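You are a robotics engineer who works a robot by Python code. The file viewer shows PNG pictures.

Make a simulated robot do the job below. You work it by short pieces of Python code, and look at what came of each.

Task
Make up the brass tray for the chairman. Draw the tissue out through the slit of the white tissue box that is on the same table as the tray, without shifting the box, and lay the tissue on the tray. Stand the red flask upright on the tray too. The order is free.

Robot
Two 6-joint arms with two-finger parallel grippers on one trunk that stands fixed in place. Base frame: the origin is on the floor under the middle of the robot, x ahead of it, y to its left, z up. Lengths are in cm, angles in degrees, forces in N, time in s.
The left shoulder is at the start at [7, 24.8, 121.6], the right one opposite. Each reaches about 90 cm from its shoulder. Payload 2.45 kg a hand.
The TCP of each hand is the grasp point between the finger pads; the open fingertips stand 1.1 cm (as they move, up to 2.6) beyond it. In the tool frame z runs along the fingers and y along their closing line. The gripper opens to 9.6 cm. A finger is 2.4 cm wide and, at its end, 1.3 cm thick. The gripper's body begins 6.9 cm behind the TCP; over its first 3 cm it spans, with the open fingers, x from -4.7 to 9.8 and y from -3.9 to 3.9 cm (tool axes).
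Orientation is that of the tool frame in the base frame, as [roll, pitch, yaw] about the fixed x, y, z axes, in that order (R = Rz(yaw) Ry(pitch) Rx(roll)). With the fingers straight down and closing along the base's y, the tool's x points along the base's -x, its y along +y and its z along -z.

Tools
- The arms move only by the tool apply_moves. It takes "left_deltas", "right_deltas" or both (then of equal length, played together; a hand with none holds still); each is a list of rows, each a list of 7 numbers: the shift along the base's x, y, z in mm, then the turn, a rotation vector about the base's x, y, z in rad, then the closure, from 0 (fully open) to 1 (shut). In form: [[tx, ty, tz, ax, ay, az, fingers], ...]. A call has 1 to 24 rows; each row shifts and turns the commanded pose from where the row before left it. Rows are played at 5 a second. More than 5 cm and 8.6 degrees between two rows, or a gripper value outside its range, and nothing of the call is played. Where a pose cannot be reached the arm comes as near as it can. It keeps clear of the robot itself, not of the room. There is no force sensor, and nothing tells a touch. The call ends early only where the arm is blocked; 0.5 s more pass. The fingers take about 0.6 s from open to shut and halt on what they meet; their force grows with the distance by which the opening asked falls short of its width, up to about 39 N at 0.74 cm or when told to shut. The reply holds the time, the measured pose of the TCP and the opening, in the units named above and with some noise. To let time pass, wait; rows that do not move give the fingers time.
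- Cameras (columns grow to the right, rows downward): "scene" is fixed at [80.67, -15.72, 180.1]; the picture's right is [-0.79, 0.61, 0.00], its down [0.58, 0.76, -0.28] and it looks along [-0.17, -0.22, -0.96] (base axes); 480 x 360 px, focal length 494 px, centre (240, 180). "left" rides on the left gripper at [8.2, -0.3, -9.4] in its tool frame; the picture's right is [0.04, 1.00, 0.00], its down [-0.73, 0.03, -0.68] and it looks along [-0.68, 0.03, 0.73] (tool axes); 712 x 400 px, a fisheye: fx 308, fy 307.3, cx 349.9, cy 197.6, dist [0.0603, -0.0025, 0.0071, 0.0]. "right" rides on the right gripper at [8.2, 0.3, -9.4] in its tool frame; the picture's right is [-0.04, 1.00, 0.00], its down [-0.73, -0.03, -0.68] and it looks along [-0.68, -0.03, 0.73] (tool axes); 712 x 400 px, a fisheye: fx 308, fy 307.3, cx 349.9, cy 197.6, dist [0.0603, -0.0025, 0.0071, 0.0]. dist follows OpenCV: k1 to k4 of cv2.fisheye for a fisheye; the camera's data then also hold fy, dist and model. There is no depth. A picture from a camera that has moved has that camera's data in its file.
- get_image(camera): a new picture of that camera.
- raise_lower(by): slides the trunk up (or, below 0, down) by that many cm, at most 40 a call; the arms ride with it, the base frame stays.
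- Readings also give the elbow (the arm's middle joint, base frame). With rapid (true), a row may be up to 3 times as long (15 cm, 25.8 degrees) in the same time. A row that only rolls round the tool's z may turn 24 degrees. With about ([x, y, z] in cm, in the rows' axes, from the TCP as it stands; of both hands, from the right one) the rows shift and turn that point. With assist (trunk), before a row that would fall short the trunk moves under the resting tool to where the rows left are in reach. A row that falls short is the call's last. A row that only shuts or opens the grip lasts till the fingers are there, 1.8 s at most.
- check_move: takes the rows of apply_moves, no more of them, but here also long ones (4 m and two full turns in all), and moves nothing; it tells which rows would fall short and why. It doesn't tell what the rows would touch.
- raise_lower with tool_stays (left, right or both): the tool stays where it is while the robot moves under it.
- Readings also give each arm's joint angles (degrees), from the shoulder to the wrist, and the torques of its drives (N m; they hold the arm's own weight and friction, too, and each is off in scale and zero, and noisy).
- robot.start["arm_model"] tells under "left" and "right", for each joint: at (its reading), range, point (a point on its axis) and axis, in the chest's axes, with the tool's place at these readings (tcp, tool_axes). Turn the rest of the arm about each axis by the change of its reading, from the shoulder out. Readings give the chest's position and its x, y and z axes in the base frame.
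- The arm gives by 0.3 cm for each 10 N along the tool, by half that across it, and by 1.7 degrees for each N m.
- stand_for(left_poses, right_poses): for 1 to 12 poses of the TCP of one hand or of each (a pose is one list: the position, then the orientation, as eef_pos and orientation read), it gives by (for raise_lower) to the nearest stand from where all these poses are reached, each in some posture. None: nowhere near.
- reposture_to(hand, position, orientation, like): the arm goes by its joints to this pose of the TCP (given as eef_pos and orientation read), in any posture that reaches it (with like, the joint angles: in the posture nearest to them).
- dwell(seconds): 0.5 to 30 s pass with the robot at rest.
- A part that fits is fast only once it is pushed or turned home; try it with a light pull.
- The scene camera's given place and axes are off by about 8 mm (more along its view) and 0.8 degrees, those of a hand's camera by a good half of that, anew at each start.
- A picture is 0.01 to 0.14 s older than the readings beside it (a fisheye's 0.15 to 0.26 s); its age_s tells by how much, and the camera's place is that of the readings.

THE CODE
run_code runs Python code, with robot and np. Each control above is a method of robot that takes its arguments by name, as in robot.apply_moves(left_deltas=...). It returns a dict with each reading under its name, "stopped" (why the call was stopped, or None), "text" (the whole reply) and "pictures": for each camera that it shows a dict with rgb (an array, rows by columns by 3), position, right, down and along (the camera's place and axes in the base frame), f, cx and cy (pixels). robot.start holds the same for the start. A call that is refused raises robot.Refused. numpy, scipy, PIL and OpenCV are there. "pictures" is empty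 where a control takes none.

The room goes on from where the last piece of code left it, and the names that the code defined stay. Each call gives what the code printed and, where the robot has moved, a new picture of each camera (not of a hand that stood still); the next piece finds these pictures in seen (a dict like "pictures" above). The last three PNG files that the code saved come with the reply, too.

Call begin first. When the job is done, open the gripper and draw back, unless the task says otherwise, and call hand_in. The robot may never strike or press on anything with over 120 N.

Request:
begin()

```text
The code runs in /workdir/runs/start0.
time: 0.0
left_eef_pos: [67.96, 24.73, 104.91]
left_orientation: [-180.0, 0.2, -180.0]
left_finger_gap: 9.61
left_joint angles: [124.4, 0.0, 0.0, 67.5, 0.0, -56.5, -0.1]
left_joint torques: [25.9, 0.7, 0.29, -6.02, 0.12, 0.12, -0.03]
left_elbow: [39.96, 25.2, 140.22]
right_eef_pos: [35.91, -40.43, 104.92]
right_orientation: [-180.0, -0.3, -179.9]
right_finger_gap: 9.59
right_joint angles: [170.3, 59.7, 0.0, 134.6, -74.7, -62.1, 43.4]
right_joint torques: [6.26, -17.82, 0.1, -3.41, -0.1, 0.03, -0.05]
right_elbow: [13.31, -57.16, 139.79]
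trunk travel left (down, up): [-70.0, 14.0]
chest position: [0.35, -0.12, 121.65]
chest axes: [[1.0, 0.0004, -0.0036], [-0.0004, 1.0, 0.0013], [0.0036, -0.0013, 1.0]]
at 0 s; pictures: scene, right, left
```

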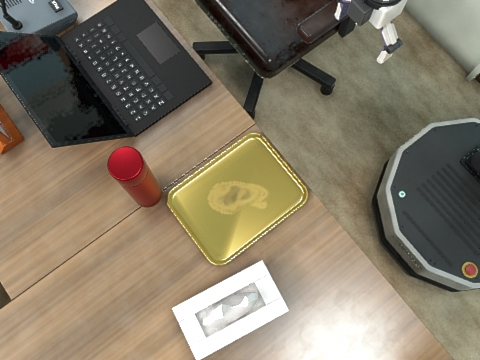

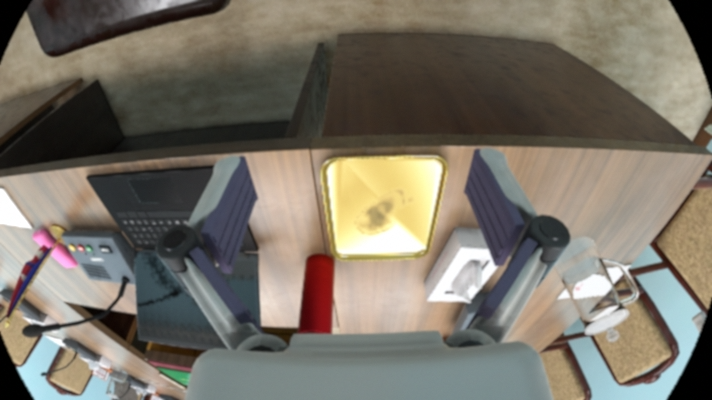

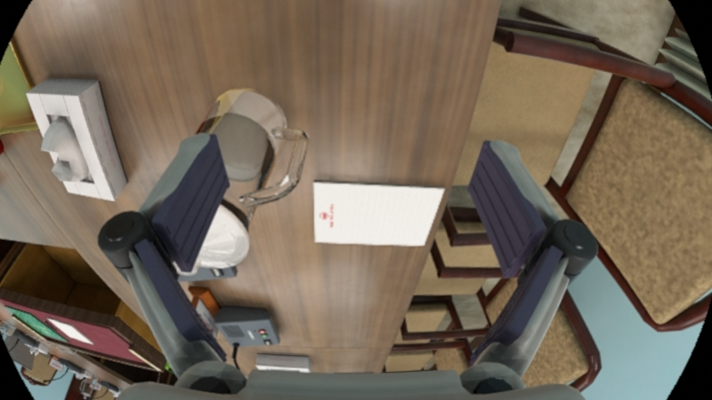

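```python
import numpy as np, cv2
from PIL import Image
from scipy.spatial.transform import Rotation as Rot
S=robot.start
print(S.keys())
for k,v in S['pictures'].items():
    print(k,{a:(b if a!='rgb' else b.shape) for a,b in v.items()})
print(S['arm_model'])
def save(p,name,scale=2,crop=None):
    im=p['rgb'] if isinstance(p,dict) else p
    if crop: im=im[crop[1]:crop[3],crop[0]:crop[2]]
    im=cv2.resize(np.ascontiguousarray(im),None,fx=scale,fy=scale,interpolation=cv2.INTER_CUBIC)
    Image.fromarray(im).save(name)
save(S['pictures']['scene'],'scene.png',3)
save(S['pictures']['right'],'right.png',2)
save(S['pictures']['left'],'left.png',2)
```

```text
dict_keys(['stopped', 'text', 'time', 'left_eef_pos', 'left_orientation', 'left_finger_gap', 'left_joint angles', 'left_joint torques', 'left_elbow', 'right_eef_pos', 'right_orientation', 'right_finger_gap', 'right_joint angles', 'right_joint torques', 'right_elbow', 'trunk travel left (down, up)', 'chest position', 'chest axes', 'pictures', 'arm_model'])
scene {'position': array([ 80.67, -15.72, 180.1 ]), 'right': array([-0.7948,  0.6069,  0.    ]), 'down': array([ 0.5834,  0.7641, -0.2752]), 'along': array([-0.167 , -0.2187, -0.9614]), 'f': 494.5, 'cx': 240.0, 'cy': 180.0, 'age_s': 0.105, 'rgb': (360, 480, 3)}
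right {'position': array([ 27.83, -40.13, 114.52]), 'right': array([3.980e-02, 9.993e-01, 4.000e-04]), 'down': array([ 0.7364, -0.0297,  0.6759]), 'along': array([ 0.6753, -0.0266, -0.7371]), 'f': 308.0, 'cx': 349.9, 'cy': 197.6, 'fy': 307.3, 'dist': array([ 0.0603, -0.0025,  0.0071,  0.    ]), 'model': 'fisheye', 'age_s': 0.234, 'rgb': (400, 712, 3)}
left {'position': array([ 59.81,  24.49, 114.05]), 'right': array([-0.0392,  0.9992,  0.0015]), 'down': array([0.7325, 0.0277, 0.6802]), 'along': array([ 0.6797,  0.0278, -0.7331]), 'f': 308.0, 'cx': 349.9, 'cy': 197.6, 'fy': 307.3, 'dist': array([ 0.0603, -0.0025,  0.0071,  0.    ]), 'model': 'fisheye', 'age_s': 0.185, 'rgb': (400, 712, 3)}
{'left': {'at': [124.4, 0.04, 0.0, 67.54, 0.04, -56.51, -0.1], 'range': [[-66.0, 170.0], [-23.0, 147.0], [0.0, 0.0], [2.0, 144.0], [-164.0, 164.0], [-115.0, 115.0], [-172.0, 172.0]], 'point': [[6.56, 17.74, 0.03], [6.56, 24.98, 0.02], [15.84, 24.99, 6.42], [39.25, 25.03, 18.81], [49.3, 25.03, 16.0], [67.06, 25.02, 4.49], [67.11, 25.01, -1.01]], 'axis': [[0.0, -1.0, 0.0013], [-0.568, 0.001, 0.8231], [0.0, 0.0, 0.0], [-0.0006, 1.0, -0.0017], [-0.8393, 0.0004, 0.5437], [0.001, -1.0, 0.0023], [-0.0097, 0.0023, 1.0]], 'slides': [False, False, False, False, False, False, False], 'tcp': [67.26, 24.97, -16.17], 'tool_axes': [[-1.0, 0.0006, -0.0097], [0.0007, 1.0, -0.0023], [0.0097, -0.0023, -1.0]]}, 'right': {'at': [170.28, 59.75, 0.0, 134.62, -74.66, -62.11, 43.36], 'range': [[-66.0, 170.0], [-23.0, 147.0], [0.0, 0.0], [2.0, 144.0], [-164.0, 164.0], [-115.0, 115.0], [-172.0, 172.0]], 'point': [[6.56, -17.44, 0.07], [6.56, -24.67, 0.08], [7.5, -34.4, 5.69], [12.75, -57.11, 18.28], [21.49, -52.98, 14.37], [35.11, -40.15, 4.47], [35.13, -40.17, -1.03]], 'axis': [[0.0, -1.0, 0.0013], [0.9863, -0.0002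, -0.1652], [0.0, 0.0, 0.0], [0.1427, 0.5049, 0.8513], [0.6436, 0.6061, -0.4674], [0.6874, -0.7263, 0.0047], [0.0036, -0.003, -1.0]], 'slides': [False, False, False, False, False, False, False], 'tcp': [35.18, -40.21, -16.18], 'tool_axes': [[-1.0, -0.0011, -0.0036], [-0.001, 1.0, -0.003], [0.0036, -0.003, -1.0]]}}
at 0 s; pictures: scene.png, right.png, left.png
```

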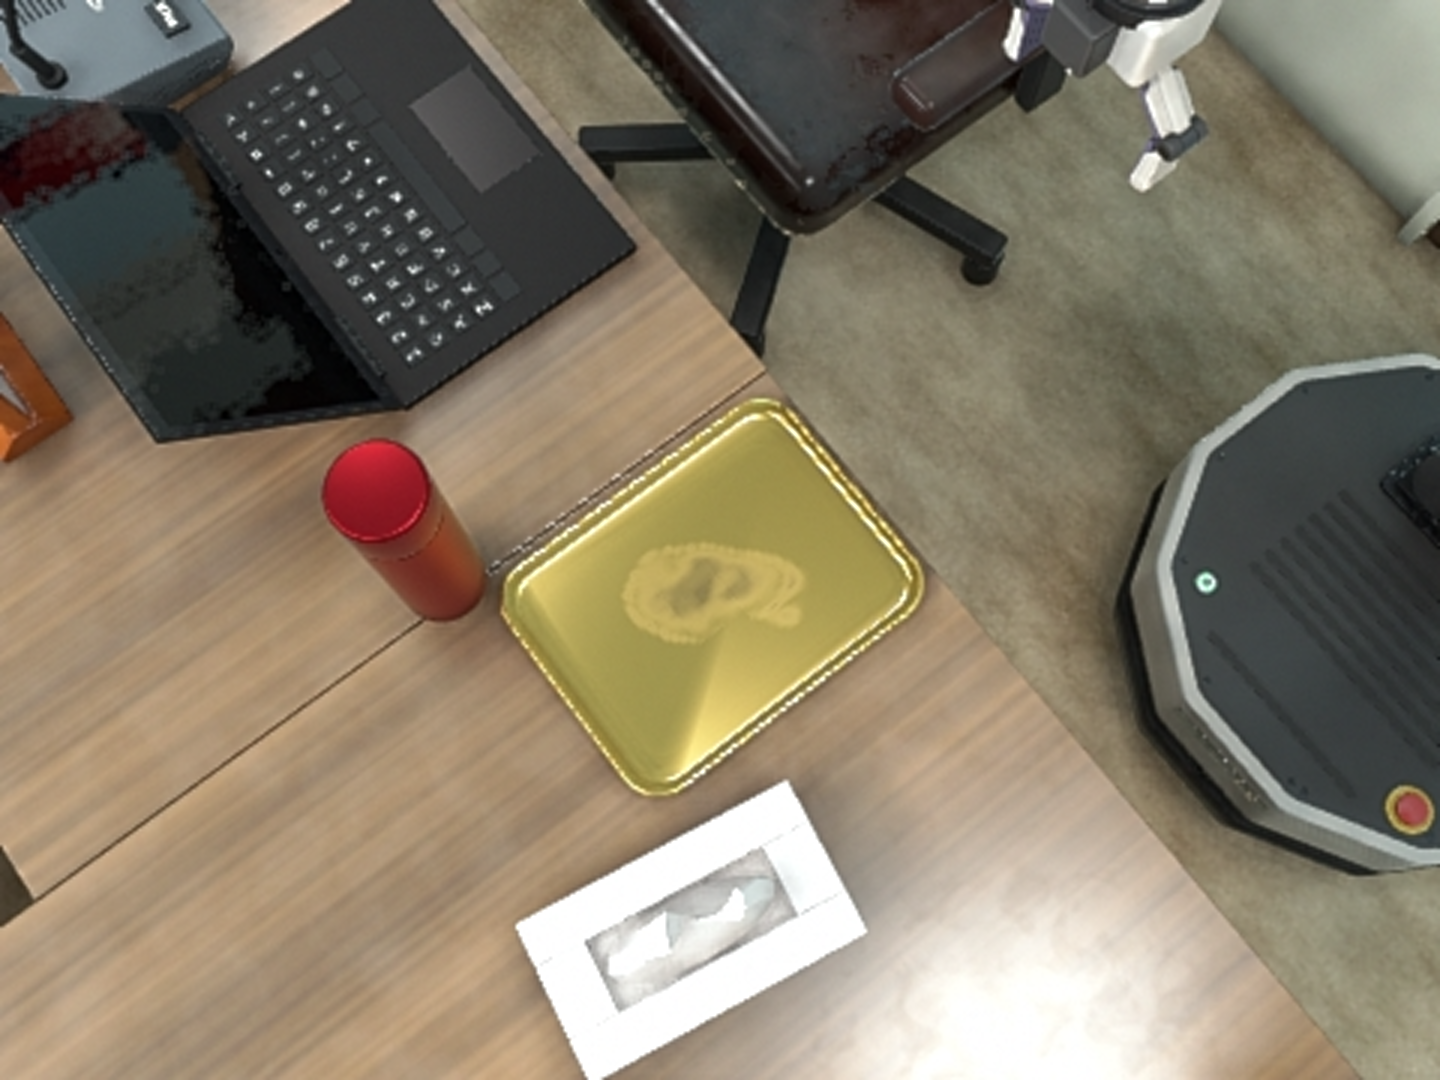

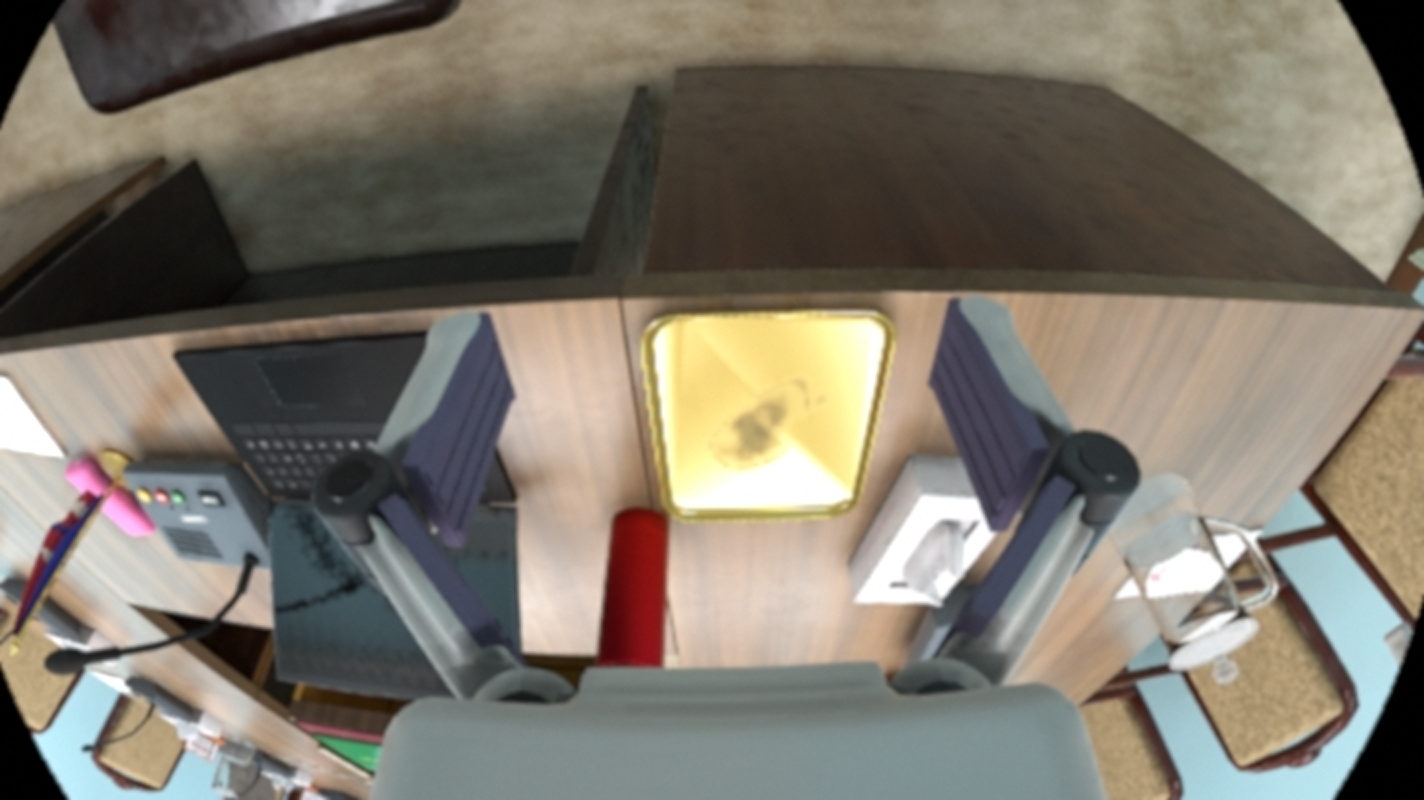

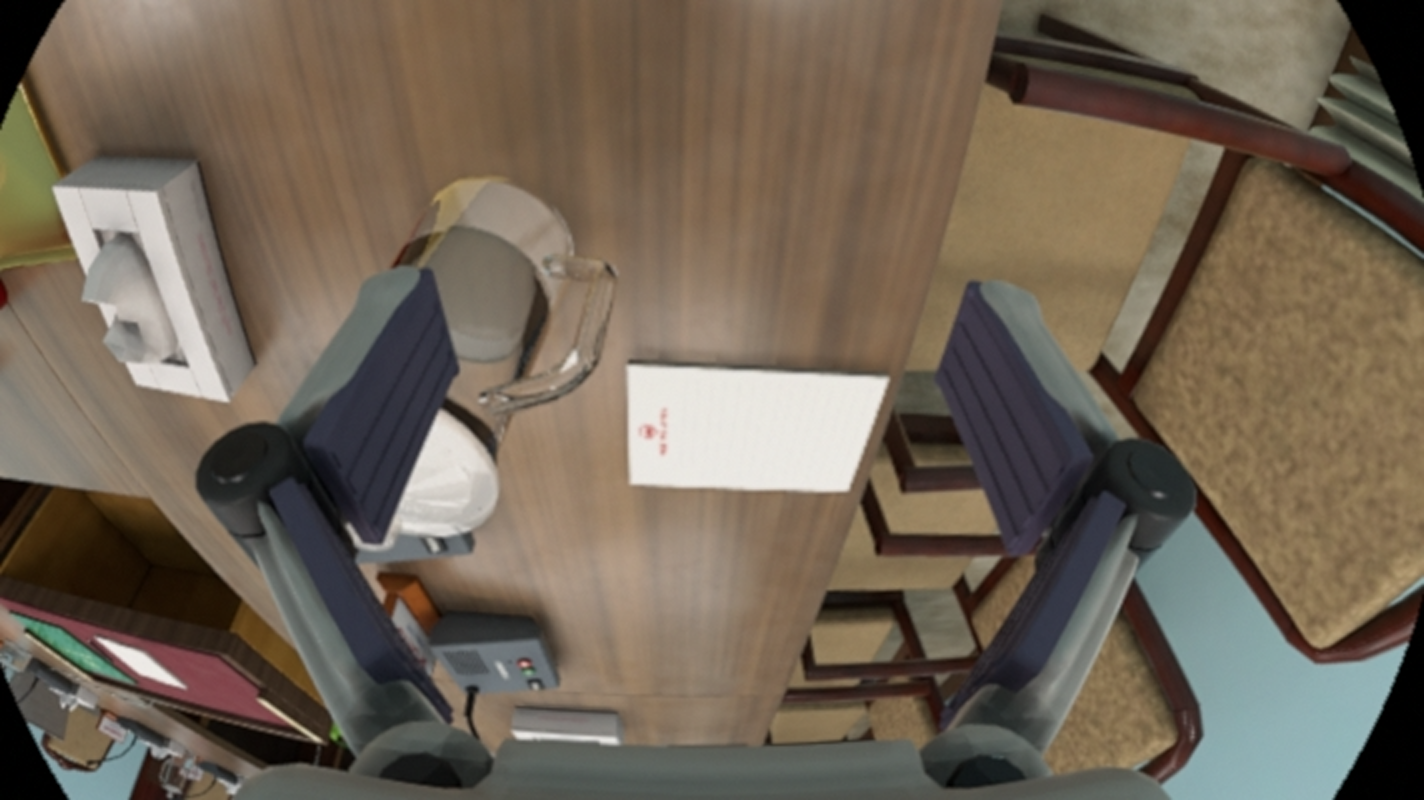

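```python
def ray(p,u,v):
    if p.get('model')=='fisheye':
        K=np.array([[p['f'],0,p['cx']],[0,p['fy'],p['cy']],[0,0,1.]])
        xd=(u-p['cx'])/p['f']; yd=(v-p['cy'])/p['fy']
        td=np.hypot(xd,yd); k=p['dist']; t=td
        for _ in range(30):
            g=t*(1+k[0]*t**2+k[1]*t**4+k[2]*t**6+k[3]*t**8)-td
            dg=1+3*k[0]*t**2+5*k[1]*t**4+7*k[2]*t**6+9*k[3]*t**8
            t-=g/dg
        s=np.sin(t)/max(td,1e-9)
        d=np.array([xd*s,yd*s,np.cos(t)])
    else:
        d=np.array([(u-p['cx'])/p['f'],(v-p['cy'])/p['f'],1.])
    w=d[0]*np.array(p['right'])+d[1]*np.array(p['down'])+d[2]*np.array(p['along'])
    return np.array(p['position'],float),w/np.linalg.norm(w)
def proj(p,X):
    d=np.array(X,float)-p['position']
    x,y,z=d@p['right'],d@p['down'],d@p['along']
    if p.get('model')=='fisheye':
        r=np.hypot(x,y); t=np.arctan2(r,z); k=p['dist']
        td=t*(1+k[0]*t**2+k[1]*t**4+k[2]*t**6+k[3]*t**8)
        return np.array([p['cx']+p['f']*td*x/max(r,1e-9),p['cy']+p['fy']*td*y/max(r,1e-9)])
    return np.array([p['cx']+p['f']*x/z,p['cy']+p['f']*y/z])
def onz(p,u,v,z):
    o,d=ray(p,u,v); return o+d*(z-o[2])/d[2]
def tri(obs):
    A=np.zeros((3,3));b=np.zeros(3);R=[]
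    for p,u,v in obs:
        o,d=ray(p,u,v);M=np.eye(3)-np.outer(d,d);A+=M;b+=M@o;R.append((o,M))
    X=np.linalg.solve(A,b)
    return X.round(2),[round(float(np.linalg.norm(M@(X-o))),2) for o,M in R]
np.set_printoptions(suppress=True,precision=2,linewidth=150)
P0=S['pictures'];sc,r0,l0=P0['scene'],P0['right'],P0['left']
print('box near-right top',tri([(sc,787/3,781/3),(r0,916/2,492/2),(l0,54/2,186/2)]))
print('box near-left top',tri([(sc,867/3,931/3),(l0,163/2,191/2)]))
print('box far-right top',tri([(sc,516/3,926/3),(r0,855/2,601/2),(l0,137/2,384/2)]))
print('box far-left top',tri([(sc,592/3,1083/3),(r0,940/2,605/2),(l0,227/2,402/2)]))
print('seam near',tri([(sc,765/3,372/3),(r0,621/2,297/2)]))
print('laptop corner',tri([(sc,636/3,247/3),(r0,490/2,335/2)]))
print('laptop hinge',tri([(sc,408/3,408/3),(r0,517/2,503/2)]))
print('tray nr',tri([(sc,765/3,398/3),(r0,652/2,318/2)]))
print('tray nl',tri([(sc,925/3,580/3),(r0,888/2,316/2)]))
print('tray fr',tri([(sc,502/3,596/3),(r0,672/2,517/2)]))
print('tray fl',tri([(sc,655/3,797/3),(r0,850/2,514/2)]))
```

```text
box near-right top (array([ 70.41, -22.4 ,  81.66]), [0.34, 0.18, 0.29])
box near-left top (array([ 72.23, -11.49,  81.41]), [0.37, 0.37])
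box far-right top (array([ 89.83, -25.32,  81.88]), [0.31, 0.14, 0.31])
box far-left top (array([ 91.51, -14.76,  82.2 ]), [0.28, 0.08, 0.26])
seam near (array([ 52.21, -47.11,  77.23]), [0.32, 0.32])
laptop corner (array([ 54.39, -58.86,  78.73]), [1.84, 1.84])
laptop hinge (array([ 75.07, -60.48,  78.17]), [0.29, 0.29])
tray nr (array([ 53.67, -45.07,  78.05]), [0.48, 0.48])
tray nl (array([ 53.34, -27.59,  78.82]), [0.08, 0.08])
tray fr (array([ 77.7 , -44.95,  78.01]), [0.08, 0.08])
tray fl (array([ 77.54, -27.1 ,  78.48]), [0.01, 0.01])
at 0 s; pictures: none, as the robot has not moved
```

```python
for z in (75,76,77): print(z,onz(sc,443/3,580/3,z), onz(r0,640/2,512/2,z), onz(sc,35/3,898/3,z))
for z in (90,92,94,96,98,100): print(z,onz(sc,377/3,490/3,z), np.linalg.norm(onz(sc,322/3,490/3,z)-onz(sc,432/3,490/3,z)))
print('jug knob',onz(l0,430/2,480/2,100),onz(l0,495/2,235/2,76.5))
print('jug lid',tri([(l0,425/2,480/2),(r0,1213/2,642/2)]))
print('tissue',tri([(l0,88/2,298/2),(sc,745/3,905/3)]),tri([(l0,107/2,342/2),(sc,640/3,945/3)]))
save(sc,'a.png',8,(160,250,300,360)); save(l0,'b.png',6,(0,60,150,220)); save(r0,'c.png',6,(410,210,520,320))
```

```text
75 [ 80.36 -49.5   75.  ] [ 80.76 -48.63  75.  ] [115.52 -47.88  75.  ]
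76 [ 80.36 -49.18  76.  ] [ 79.42 -48.41  76.  ] [115.19 -47.58  76.  ]
77 [ 80.37 -48.86  77.  ] [ 78.08 -48.2   77.  ] [114.85 -47.27  77.  ]
90 [ 80.4  -52.13  90.  ] 7.016873484152276
92 [ 80.4  -51.32  92.  ] 6.861116026124482
94 [ 80.41 -50.51  94.  ] 6.705358568096688
96 [ 80.41 -49.71  96.  ] 6.54960111006889
98 [ 80.42 -48.9   98.  ] 6.3938436520410775
100 [ 80.43 -48.09 100.  ] 6.23808619401328
jug knob [ 77.65  14.9  100.  ] [79.91 11.06 76.5 ]
jug lid (array([82.75, 11.89, 95.81]), [0.16, 0.16])
tissue (array([ 77.41, -17.54,  86.74]), [0.09, 0.09]) (array([ 83.18, -19.98,  85.43]), [0.78, 0.78])
at 0 s; pictures: a.png, b.png, c.png
```

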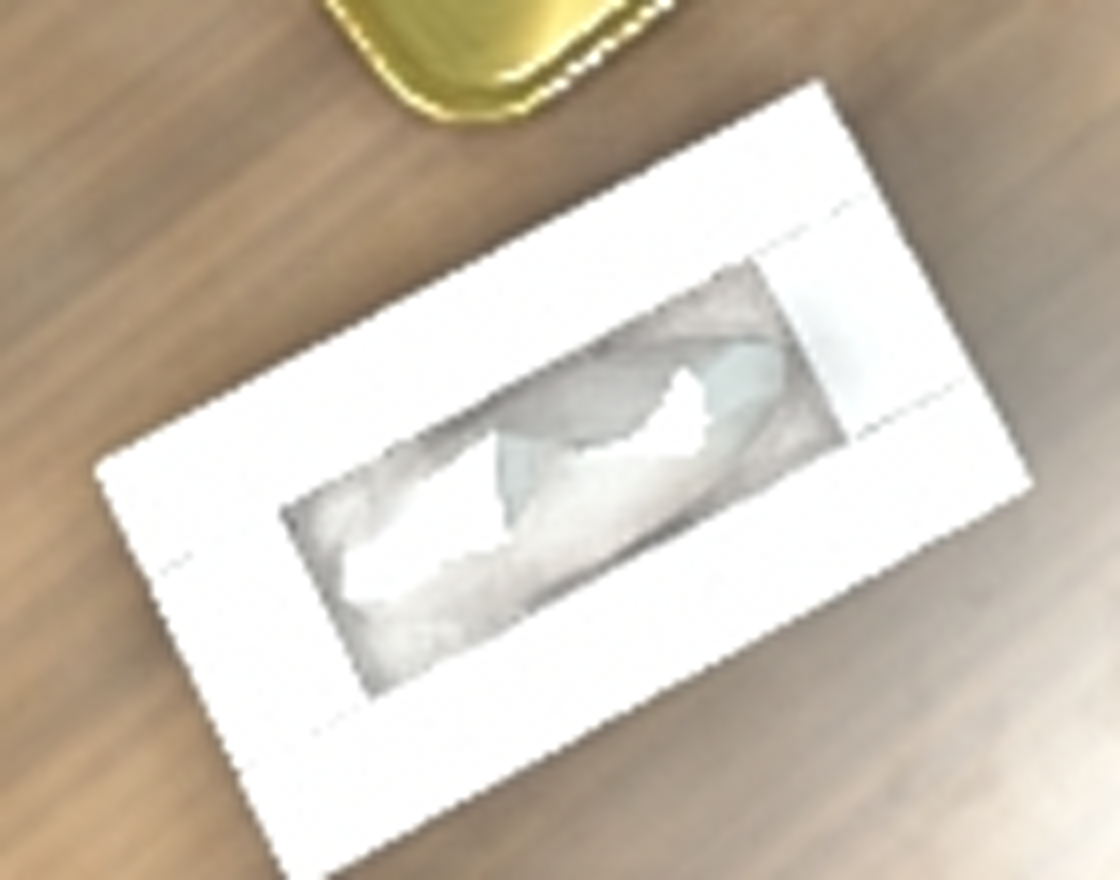

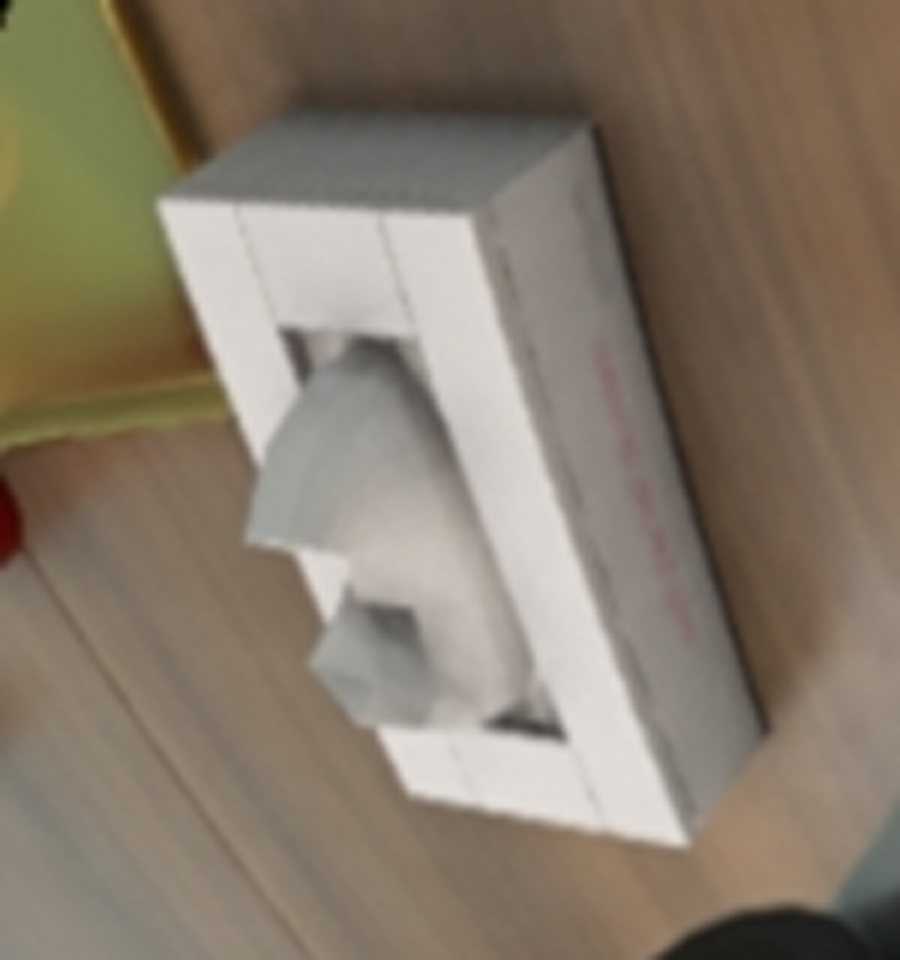

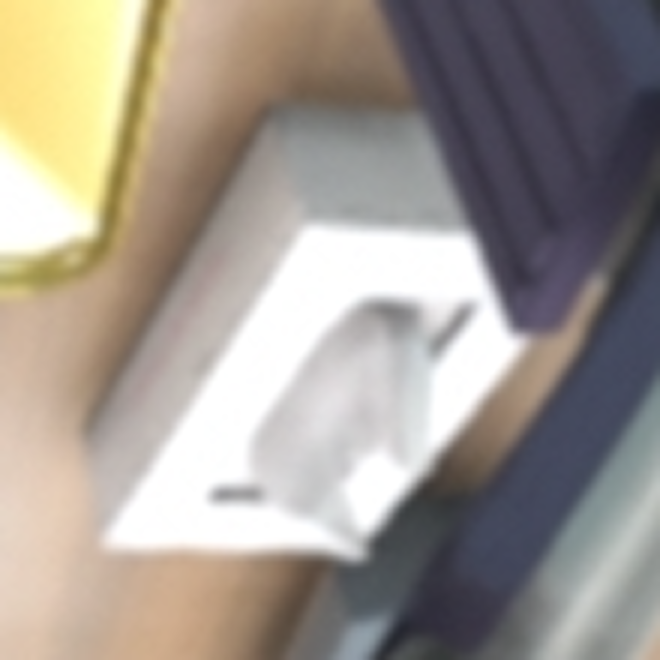

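```python
R0=np.diag([-1.,1,-1])
def ori(head,tilt,roll=0):
    return Rot.from_euler('z',head,degrees=True).as_matrix()@Rot.from_euler('y',-tilt,degrees=True).as_matrix()@R0@Rot.from_euler('z',roll,degrees=True).as_matrix()
def rpy(R): return Rot.from_matrix(R).as_euler('xyz',degrees=True)
last=dict(S); grip={'left':0.,'right':0.}
def pose(h): return np.array(last[h+'_eef_pos'],float),Rot.from_euler('xyz',last[h+'_orientation'],degrees=True).as_matrix()
def rows_to(p0,Ra,p1,Rb,g,step=3.0,rstep=6.0,n=None):
    dp=np.array(p1,float)-p0; rv=Rot.from_matrix(Rb@Ra.T).as_rotvec()
    if n is None: n=max(1,int(np.ceil(max(np.linalg.norm(dp)/step,np.degrees(np.linalg.norm(rv))/rstep))))
    return [[*map(float,dp*10/n),*map(float,rv/n),float(g)] for _ in range(n)]
def upd(r):
    global last
    last.update({k:v for k,v in r.items() if k!='pictures'})
    if r.get('stopped'): print('STOPPED',r['stopped'], r['text'])
    return r
def show(h):
    print(h,'t',last['time'],last[h+'_eef_pos'],last[h+'_orientation'],'gap',last[h+'_finger_gap'],'q',last[h+'_joint angles'],'tq',last[h+'_joint torques'],'elbow',last[h+'_elbow'],'chest',last['chest position'])
def play(h,rows,**kw):
    r=None
    for i in range(0,len(rows),24):
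        r=upd(robot.apply_moves(**{h+'_deltas':rows[i:i+24]},**kw))
        if r.get('stopped'): break
    show(h); return r
def go(h,p,R=None,step=3.0,rstep=6.0,**kw):
    p0,Ra=pose(h)
    if R is None: R=Ra
    return play(h,rows_to(p0,Ra,p,R,grip[h],step,rstep),**kw)
def chk(h,*wps):
    p0,Ra=pose(h); rows=[]
    for p,R in wps:
        rows+=rows_to(p0,Ra,p,R,grip[h],n=1); p0,Ra=np.array(p,float),R
    print(robot.check_move(**{h+'_deltas':rows})['text'])
def fingers(h,g,n=1):
    grip[h]=g
    return play(h,[[0,0,0,0,0,0,g]]*n)
def pic(c):
    r=robot.get_image(camera=c); upd(r); return r['pictures'][c]
def P6(p,R): return [*map(float,p),*map(float,rpy(R))]
for t in (15,20,25,30,35,40,45):
    r=robot.stand_for(right_poses=[P6([80,-18,84],ori(-9,t)),P6([80,-18,105],ori(-9,t))]); print(t,r['text'])
    r=robot.stand_for(right_poses=[P6([80.4,-48.8,93],ori(-15,t)),P6([80.4,-48.8,98],ori(-15,t))]); print('  flask',r['text'])
chk('right',([62,-20,105],ori(0,10)))
```

```text
15 by: None
  flask by: None
20 by: None
  flask by: None
25 by: None
  flask by: None
30 by: -10.0
  flask by: None
35 by: -10.0
  flask by: -10.0
40 by: -10.0
  flask by: -10.0
45 by: -10.0
  flask by: -10.0
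every row is in reach
at 0 s; pictures: scene
```

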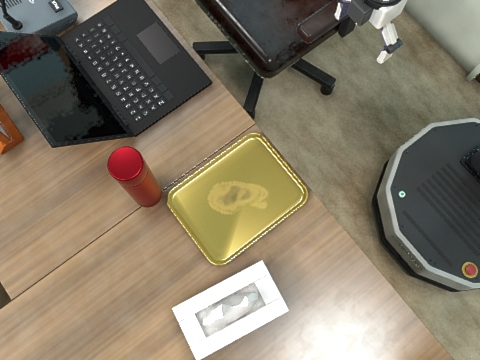

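```python
r=go('right',[56,-36,105],ori(0,0))
r=upd(robot.raise_lower(by=-10,tool_stays='both'));show('left');show('right')
r1=pic('right'); save(r1,'a.png',2)
```

```text
right t 2.8 [55.82, -35.92, 105.32] [-179.9, 0.0, -179.9] gap 9.59 q [140.4, 17.8, 0.0, 98.4, -20.7, -42.3, 3.9] tq [13.3, -6.23, 0.16, -7.09, -0.05, -0.04, -0.07] elbow [32.15, -36.23, 147.06] chest [0.45, -0.19, 121.63]
left t 4.9 [68.13, 24.59, 105.01] [-180.0, 0.2, -180.0] gap 9.61 q [131.2, 0.0, 0.0, 62.2, 0.0, -68.7, 0.0] tq [24.85, 1.26, 0.52, -6.51, 0.1, 0.25, -0.08] elbow [37.35, 24.75, 134.2] chest [0.47, -0.15, 111.8]
right t 4.9 [55.84, -35.93, 105.36] [-179.8, -0.1, -179.9] gap 9.59 q [149.5, 16.6, 0.0, 93.7, -17.5, -55.7, 1.3] tq [12.26, -7.28, 0.17, -7.66, -0.19, 0.07, -0.02] elbow [27.94, -35.26, 141.19] chest [0.47, -0.15, 111.8]
at 5 s; pictures: scene, right, a.png
```

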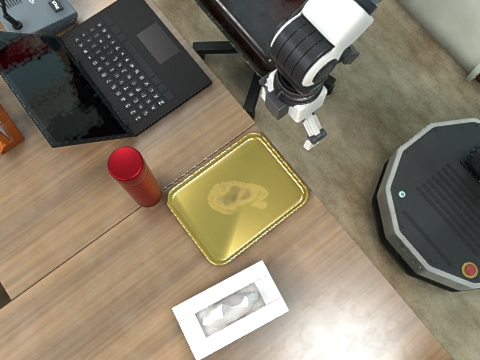

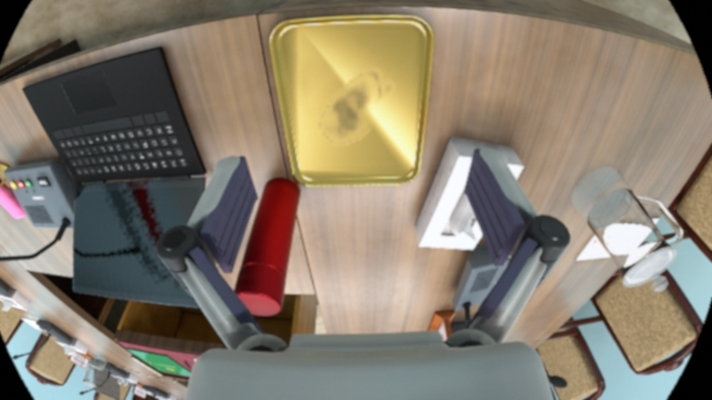

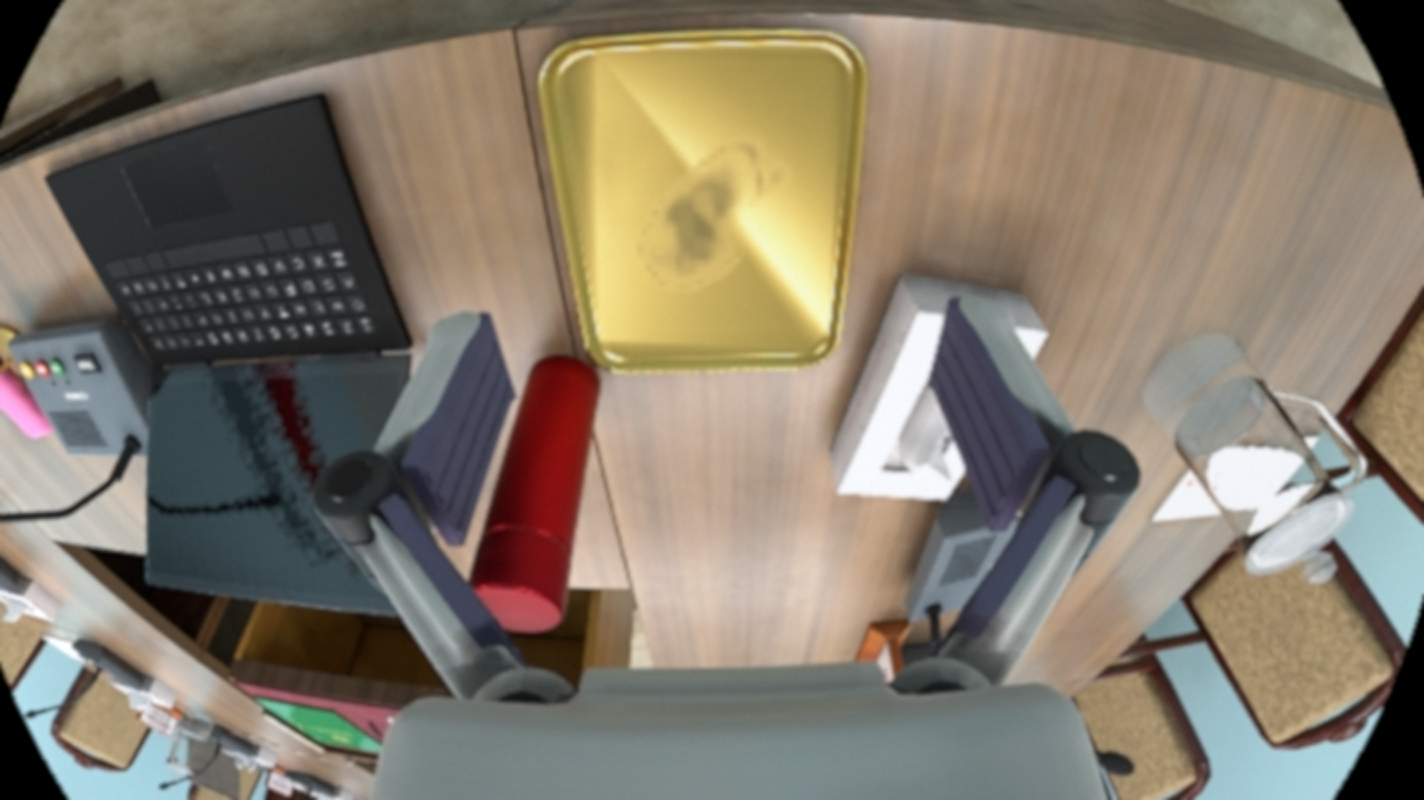

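```python
print('flask top',tri([(r1,517/2,606/2),(sc,377/3,490/3)]))
print('seam near',tri([(sc,765/3,372/3),(r0,621/2,297/2),(r1,515/2,29/2)]))
print('seam far',tri([(sc,35/3,898/3),(r1,631/2,588/2)]))
print('box far-right top',tri([(sc,516/3,926/3),(r0,855/2,601/2),(l0,137/2,384/2),(r1,838/2,492/2)]))
print('box near-right top',tri([(sc,787/3,781/3),(r0,916/2,492/2),(l0,54/2,186/2),(r1,916/2,311/2)]))
print('box near-right bot',tri([(r0,911/2,455/2),(r1,902/2,276/2)]))
chk('right',([66,-16,96],ori(-9,5)))
r=go('right',[66,-16,96],ori(-9,5))
r2=pic('right'); save(r2,'a.png',2)
```

```text
flask top (array([ 80.5 , -48.44,  97.72]), [0.54, 0.54])
seam near (array([ 52.52, -46.97,  77.16]), [0.54, 0.33, 0.58])
seam far (array([114.88, -47.02,  76.82]), [0.3, 0.3])
box far-right top (array([ 89.83, -25.32,  81.88]), [0.31, 0.15, 0.31, 0.01])
box near-right top (array([ 70.5 , -22.34,  81.81]), [0.4, 0.3, 0.2, 0.36])
box near-right bot (array([ 71.77, -21.46,  76.04]), [0.05, 0.05])
every row is in reach
right t 7.4 [66.17, -16.14, 95.93] [-179.9, 5.4, 170.7] gap 9.59 q [130.3, -10.9, 0.0, 77.5, 7.4, -47.1, 13.2] tq [16.18, 3.26, 0.19, -7.96, -0.06, 0.18, -0.07] elbow [37.23, -17.67, 133.16] chest [0.48, -0.04, 111.65]
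at 7 s; pictures: scene, right, a.png
```

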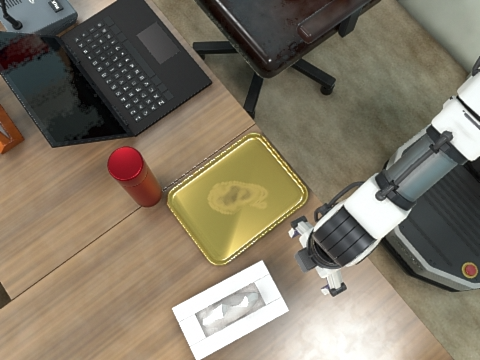

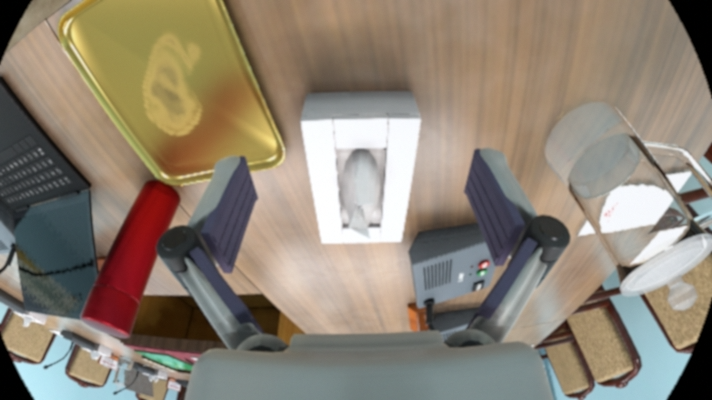

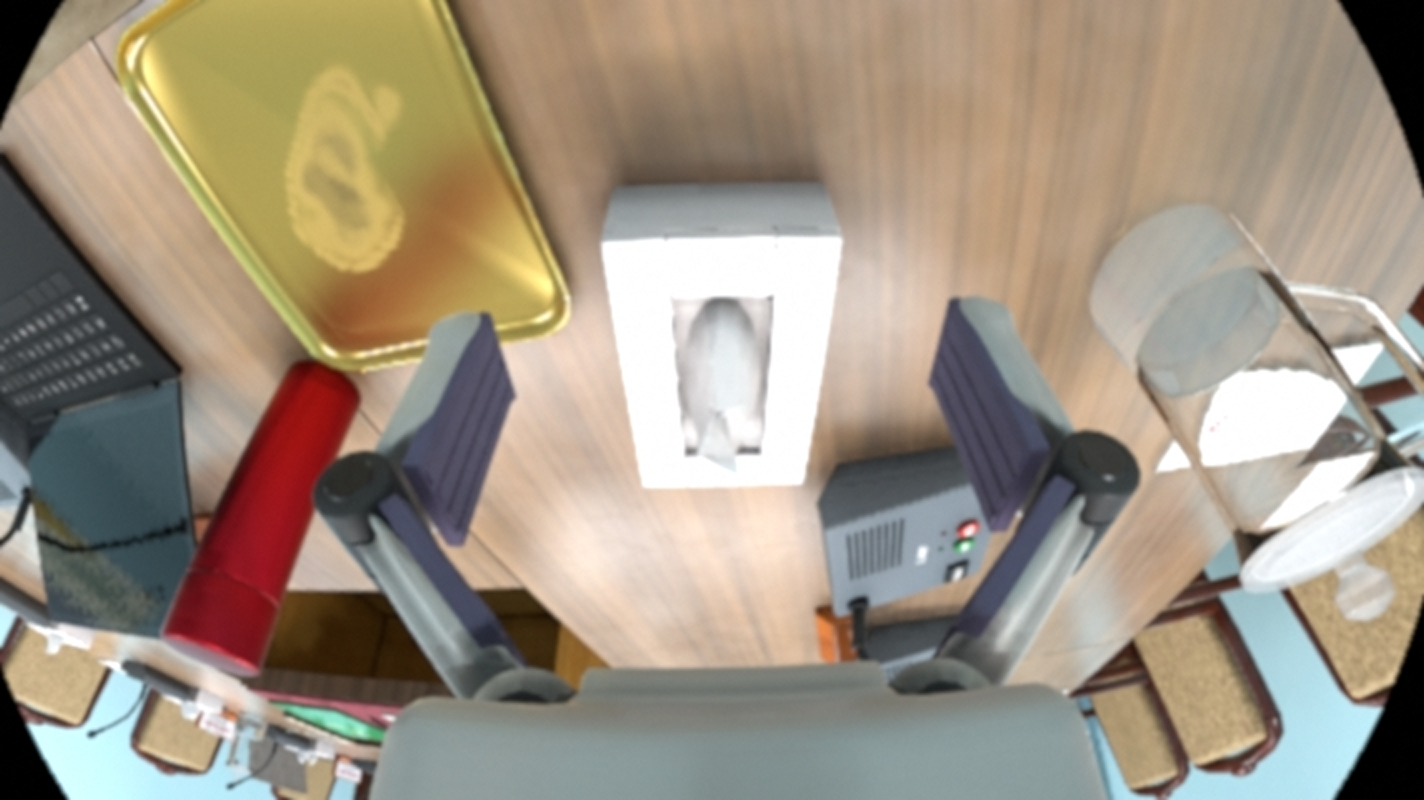

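```python
save(r2,'a.png',7,(290,85,430,255))
obs={'nr':[(sc,787/3,781/3),(r0,916/2,492/2),(l0,54/2,186/2),(r1,916/2,311/2),(r2,602/2,240/2)],
'nl':[(sc,867/3,931/3),(l0,163/2,191/2),(r1,1047/2,331/2),(r2,842/2,236/2)],
'fr':[(sc,516/3,926/3),(r0,855/2,601/2),(l0,137/2,384/2),(r1,838/2,492/2),(r2,642/2,487/2)],
'fl':[(sc,592/3,1083/3),(l0,227/2,402/2),(r1,946/2,499/2),(r2,804/2,484/2)],
'slit nr':[(sc,160+752/8,250+257/8),(l0,278/6,60+328/6),(r2,671/2,297/2)],
'slit nl':[(sc,160+848/8,250+440/8),(l0,415/6,60+338/6),(r2,774/2,295/2)],
'slit fr':[(sc,160+278/8,250+510/8),(r2,686/2,456/2)],
'slit fl':[(sc,160+372/8,250+697/8),(l0,570/6,60+742/6),(r2,761/2,454/2)]}
for k,o in obs.items(): print(k,tri(o))
print('bot',tri([(r0,911/2,455/2),(r1,902/2,276/2),(r2,614/2,186/2)]),tri([(l0,595/6,60+125/6),(r2,823/2,183/2)]))
```

```text
nr (array([ 70.71, -22.09,  81.78]), [0.63, 0.51, 0.09, 0.23, 0.94])
nl (array([ 72.49, -11.34,  81.9 ]), [0.64, 0.37, 0.36, 0.66])
fr (array([ 89.92, -25.17,  81.94]), [0.48, 0.19, 0.17, 0.15, 0.57])
fl (array([ 91.55, -14.63,  82.17]), [0.4, 0.14, 0.4, 0.61])
slit nr (array([ 74.32, -19.38,  82.48]), [0.59, 0.18, 0.49])
slit nl (array([ 75.07, -14.64,  82.52]), [0.52, 0.24, 0.44])
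slit fr (array([ 86.76, -21.52,  82.52]), [0.57, 0.57])
slit fl (array([ 87.67, -16.8 ,  82.26]), [0.57, 0.26, 0.36])
bot (array([ 71.69, -21.51,  76.14]), [0.06, 0.04, 0.02]) (array([ 72.46, -11.01,  77.61]), [0.3, 0.3])
at 7 s; pictures: a.png
```

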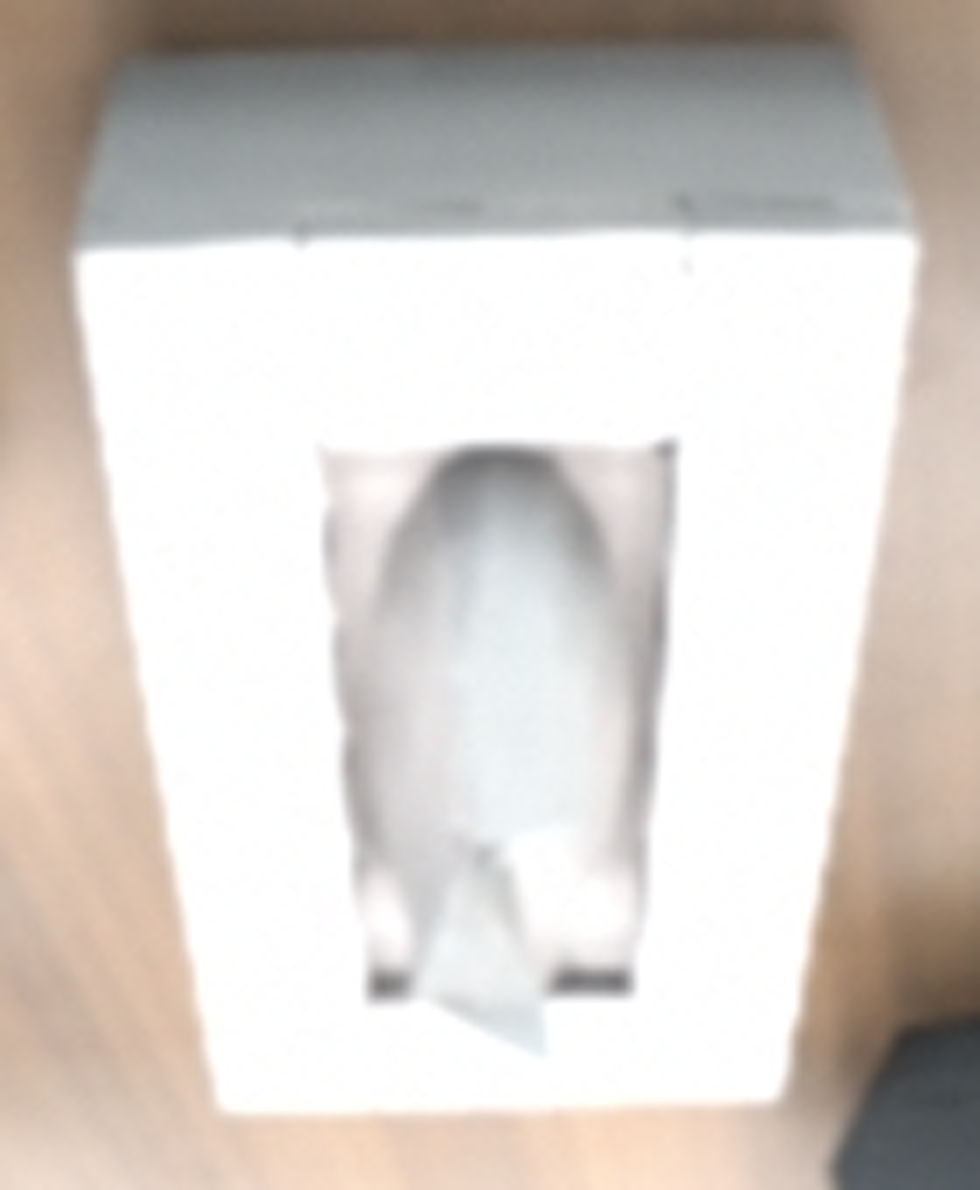

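```python
chk('right',([66,-29,93],ori(50,3)))
r=go('right',[66,-29,93],ori(50,3))
r3=pic('right'); save(r3,'a.png',2)
u,v=proj(r3,[81,-18,83]).astype(int); save(r3,'b.png',6,(u-100,v-80,u+100,v+80)); print(u-100,v-80)
```

```text
every row is in reach
right t 9.8 [65.83, -29.07, 92.95] [179.6, 2.7, -129.6] gap 9.59 q [126.5, 6.0, 0.0, 76.3, -1.6, -48.4, -54.3] tq [16.81, -3.35, 0.2, -7.56, -0.19, 0.11, -0.02] elbow [38.96, -28.79, 131.45] chest [0.66, -0.03, 111.75]
213 168
at 10 s; pictures: scene, right, a.png, b.png
```

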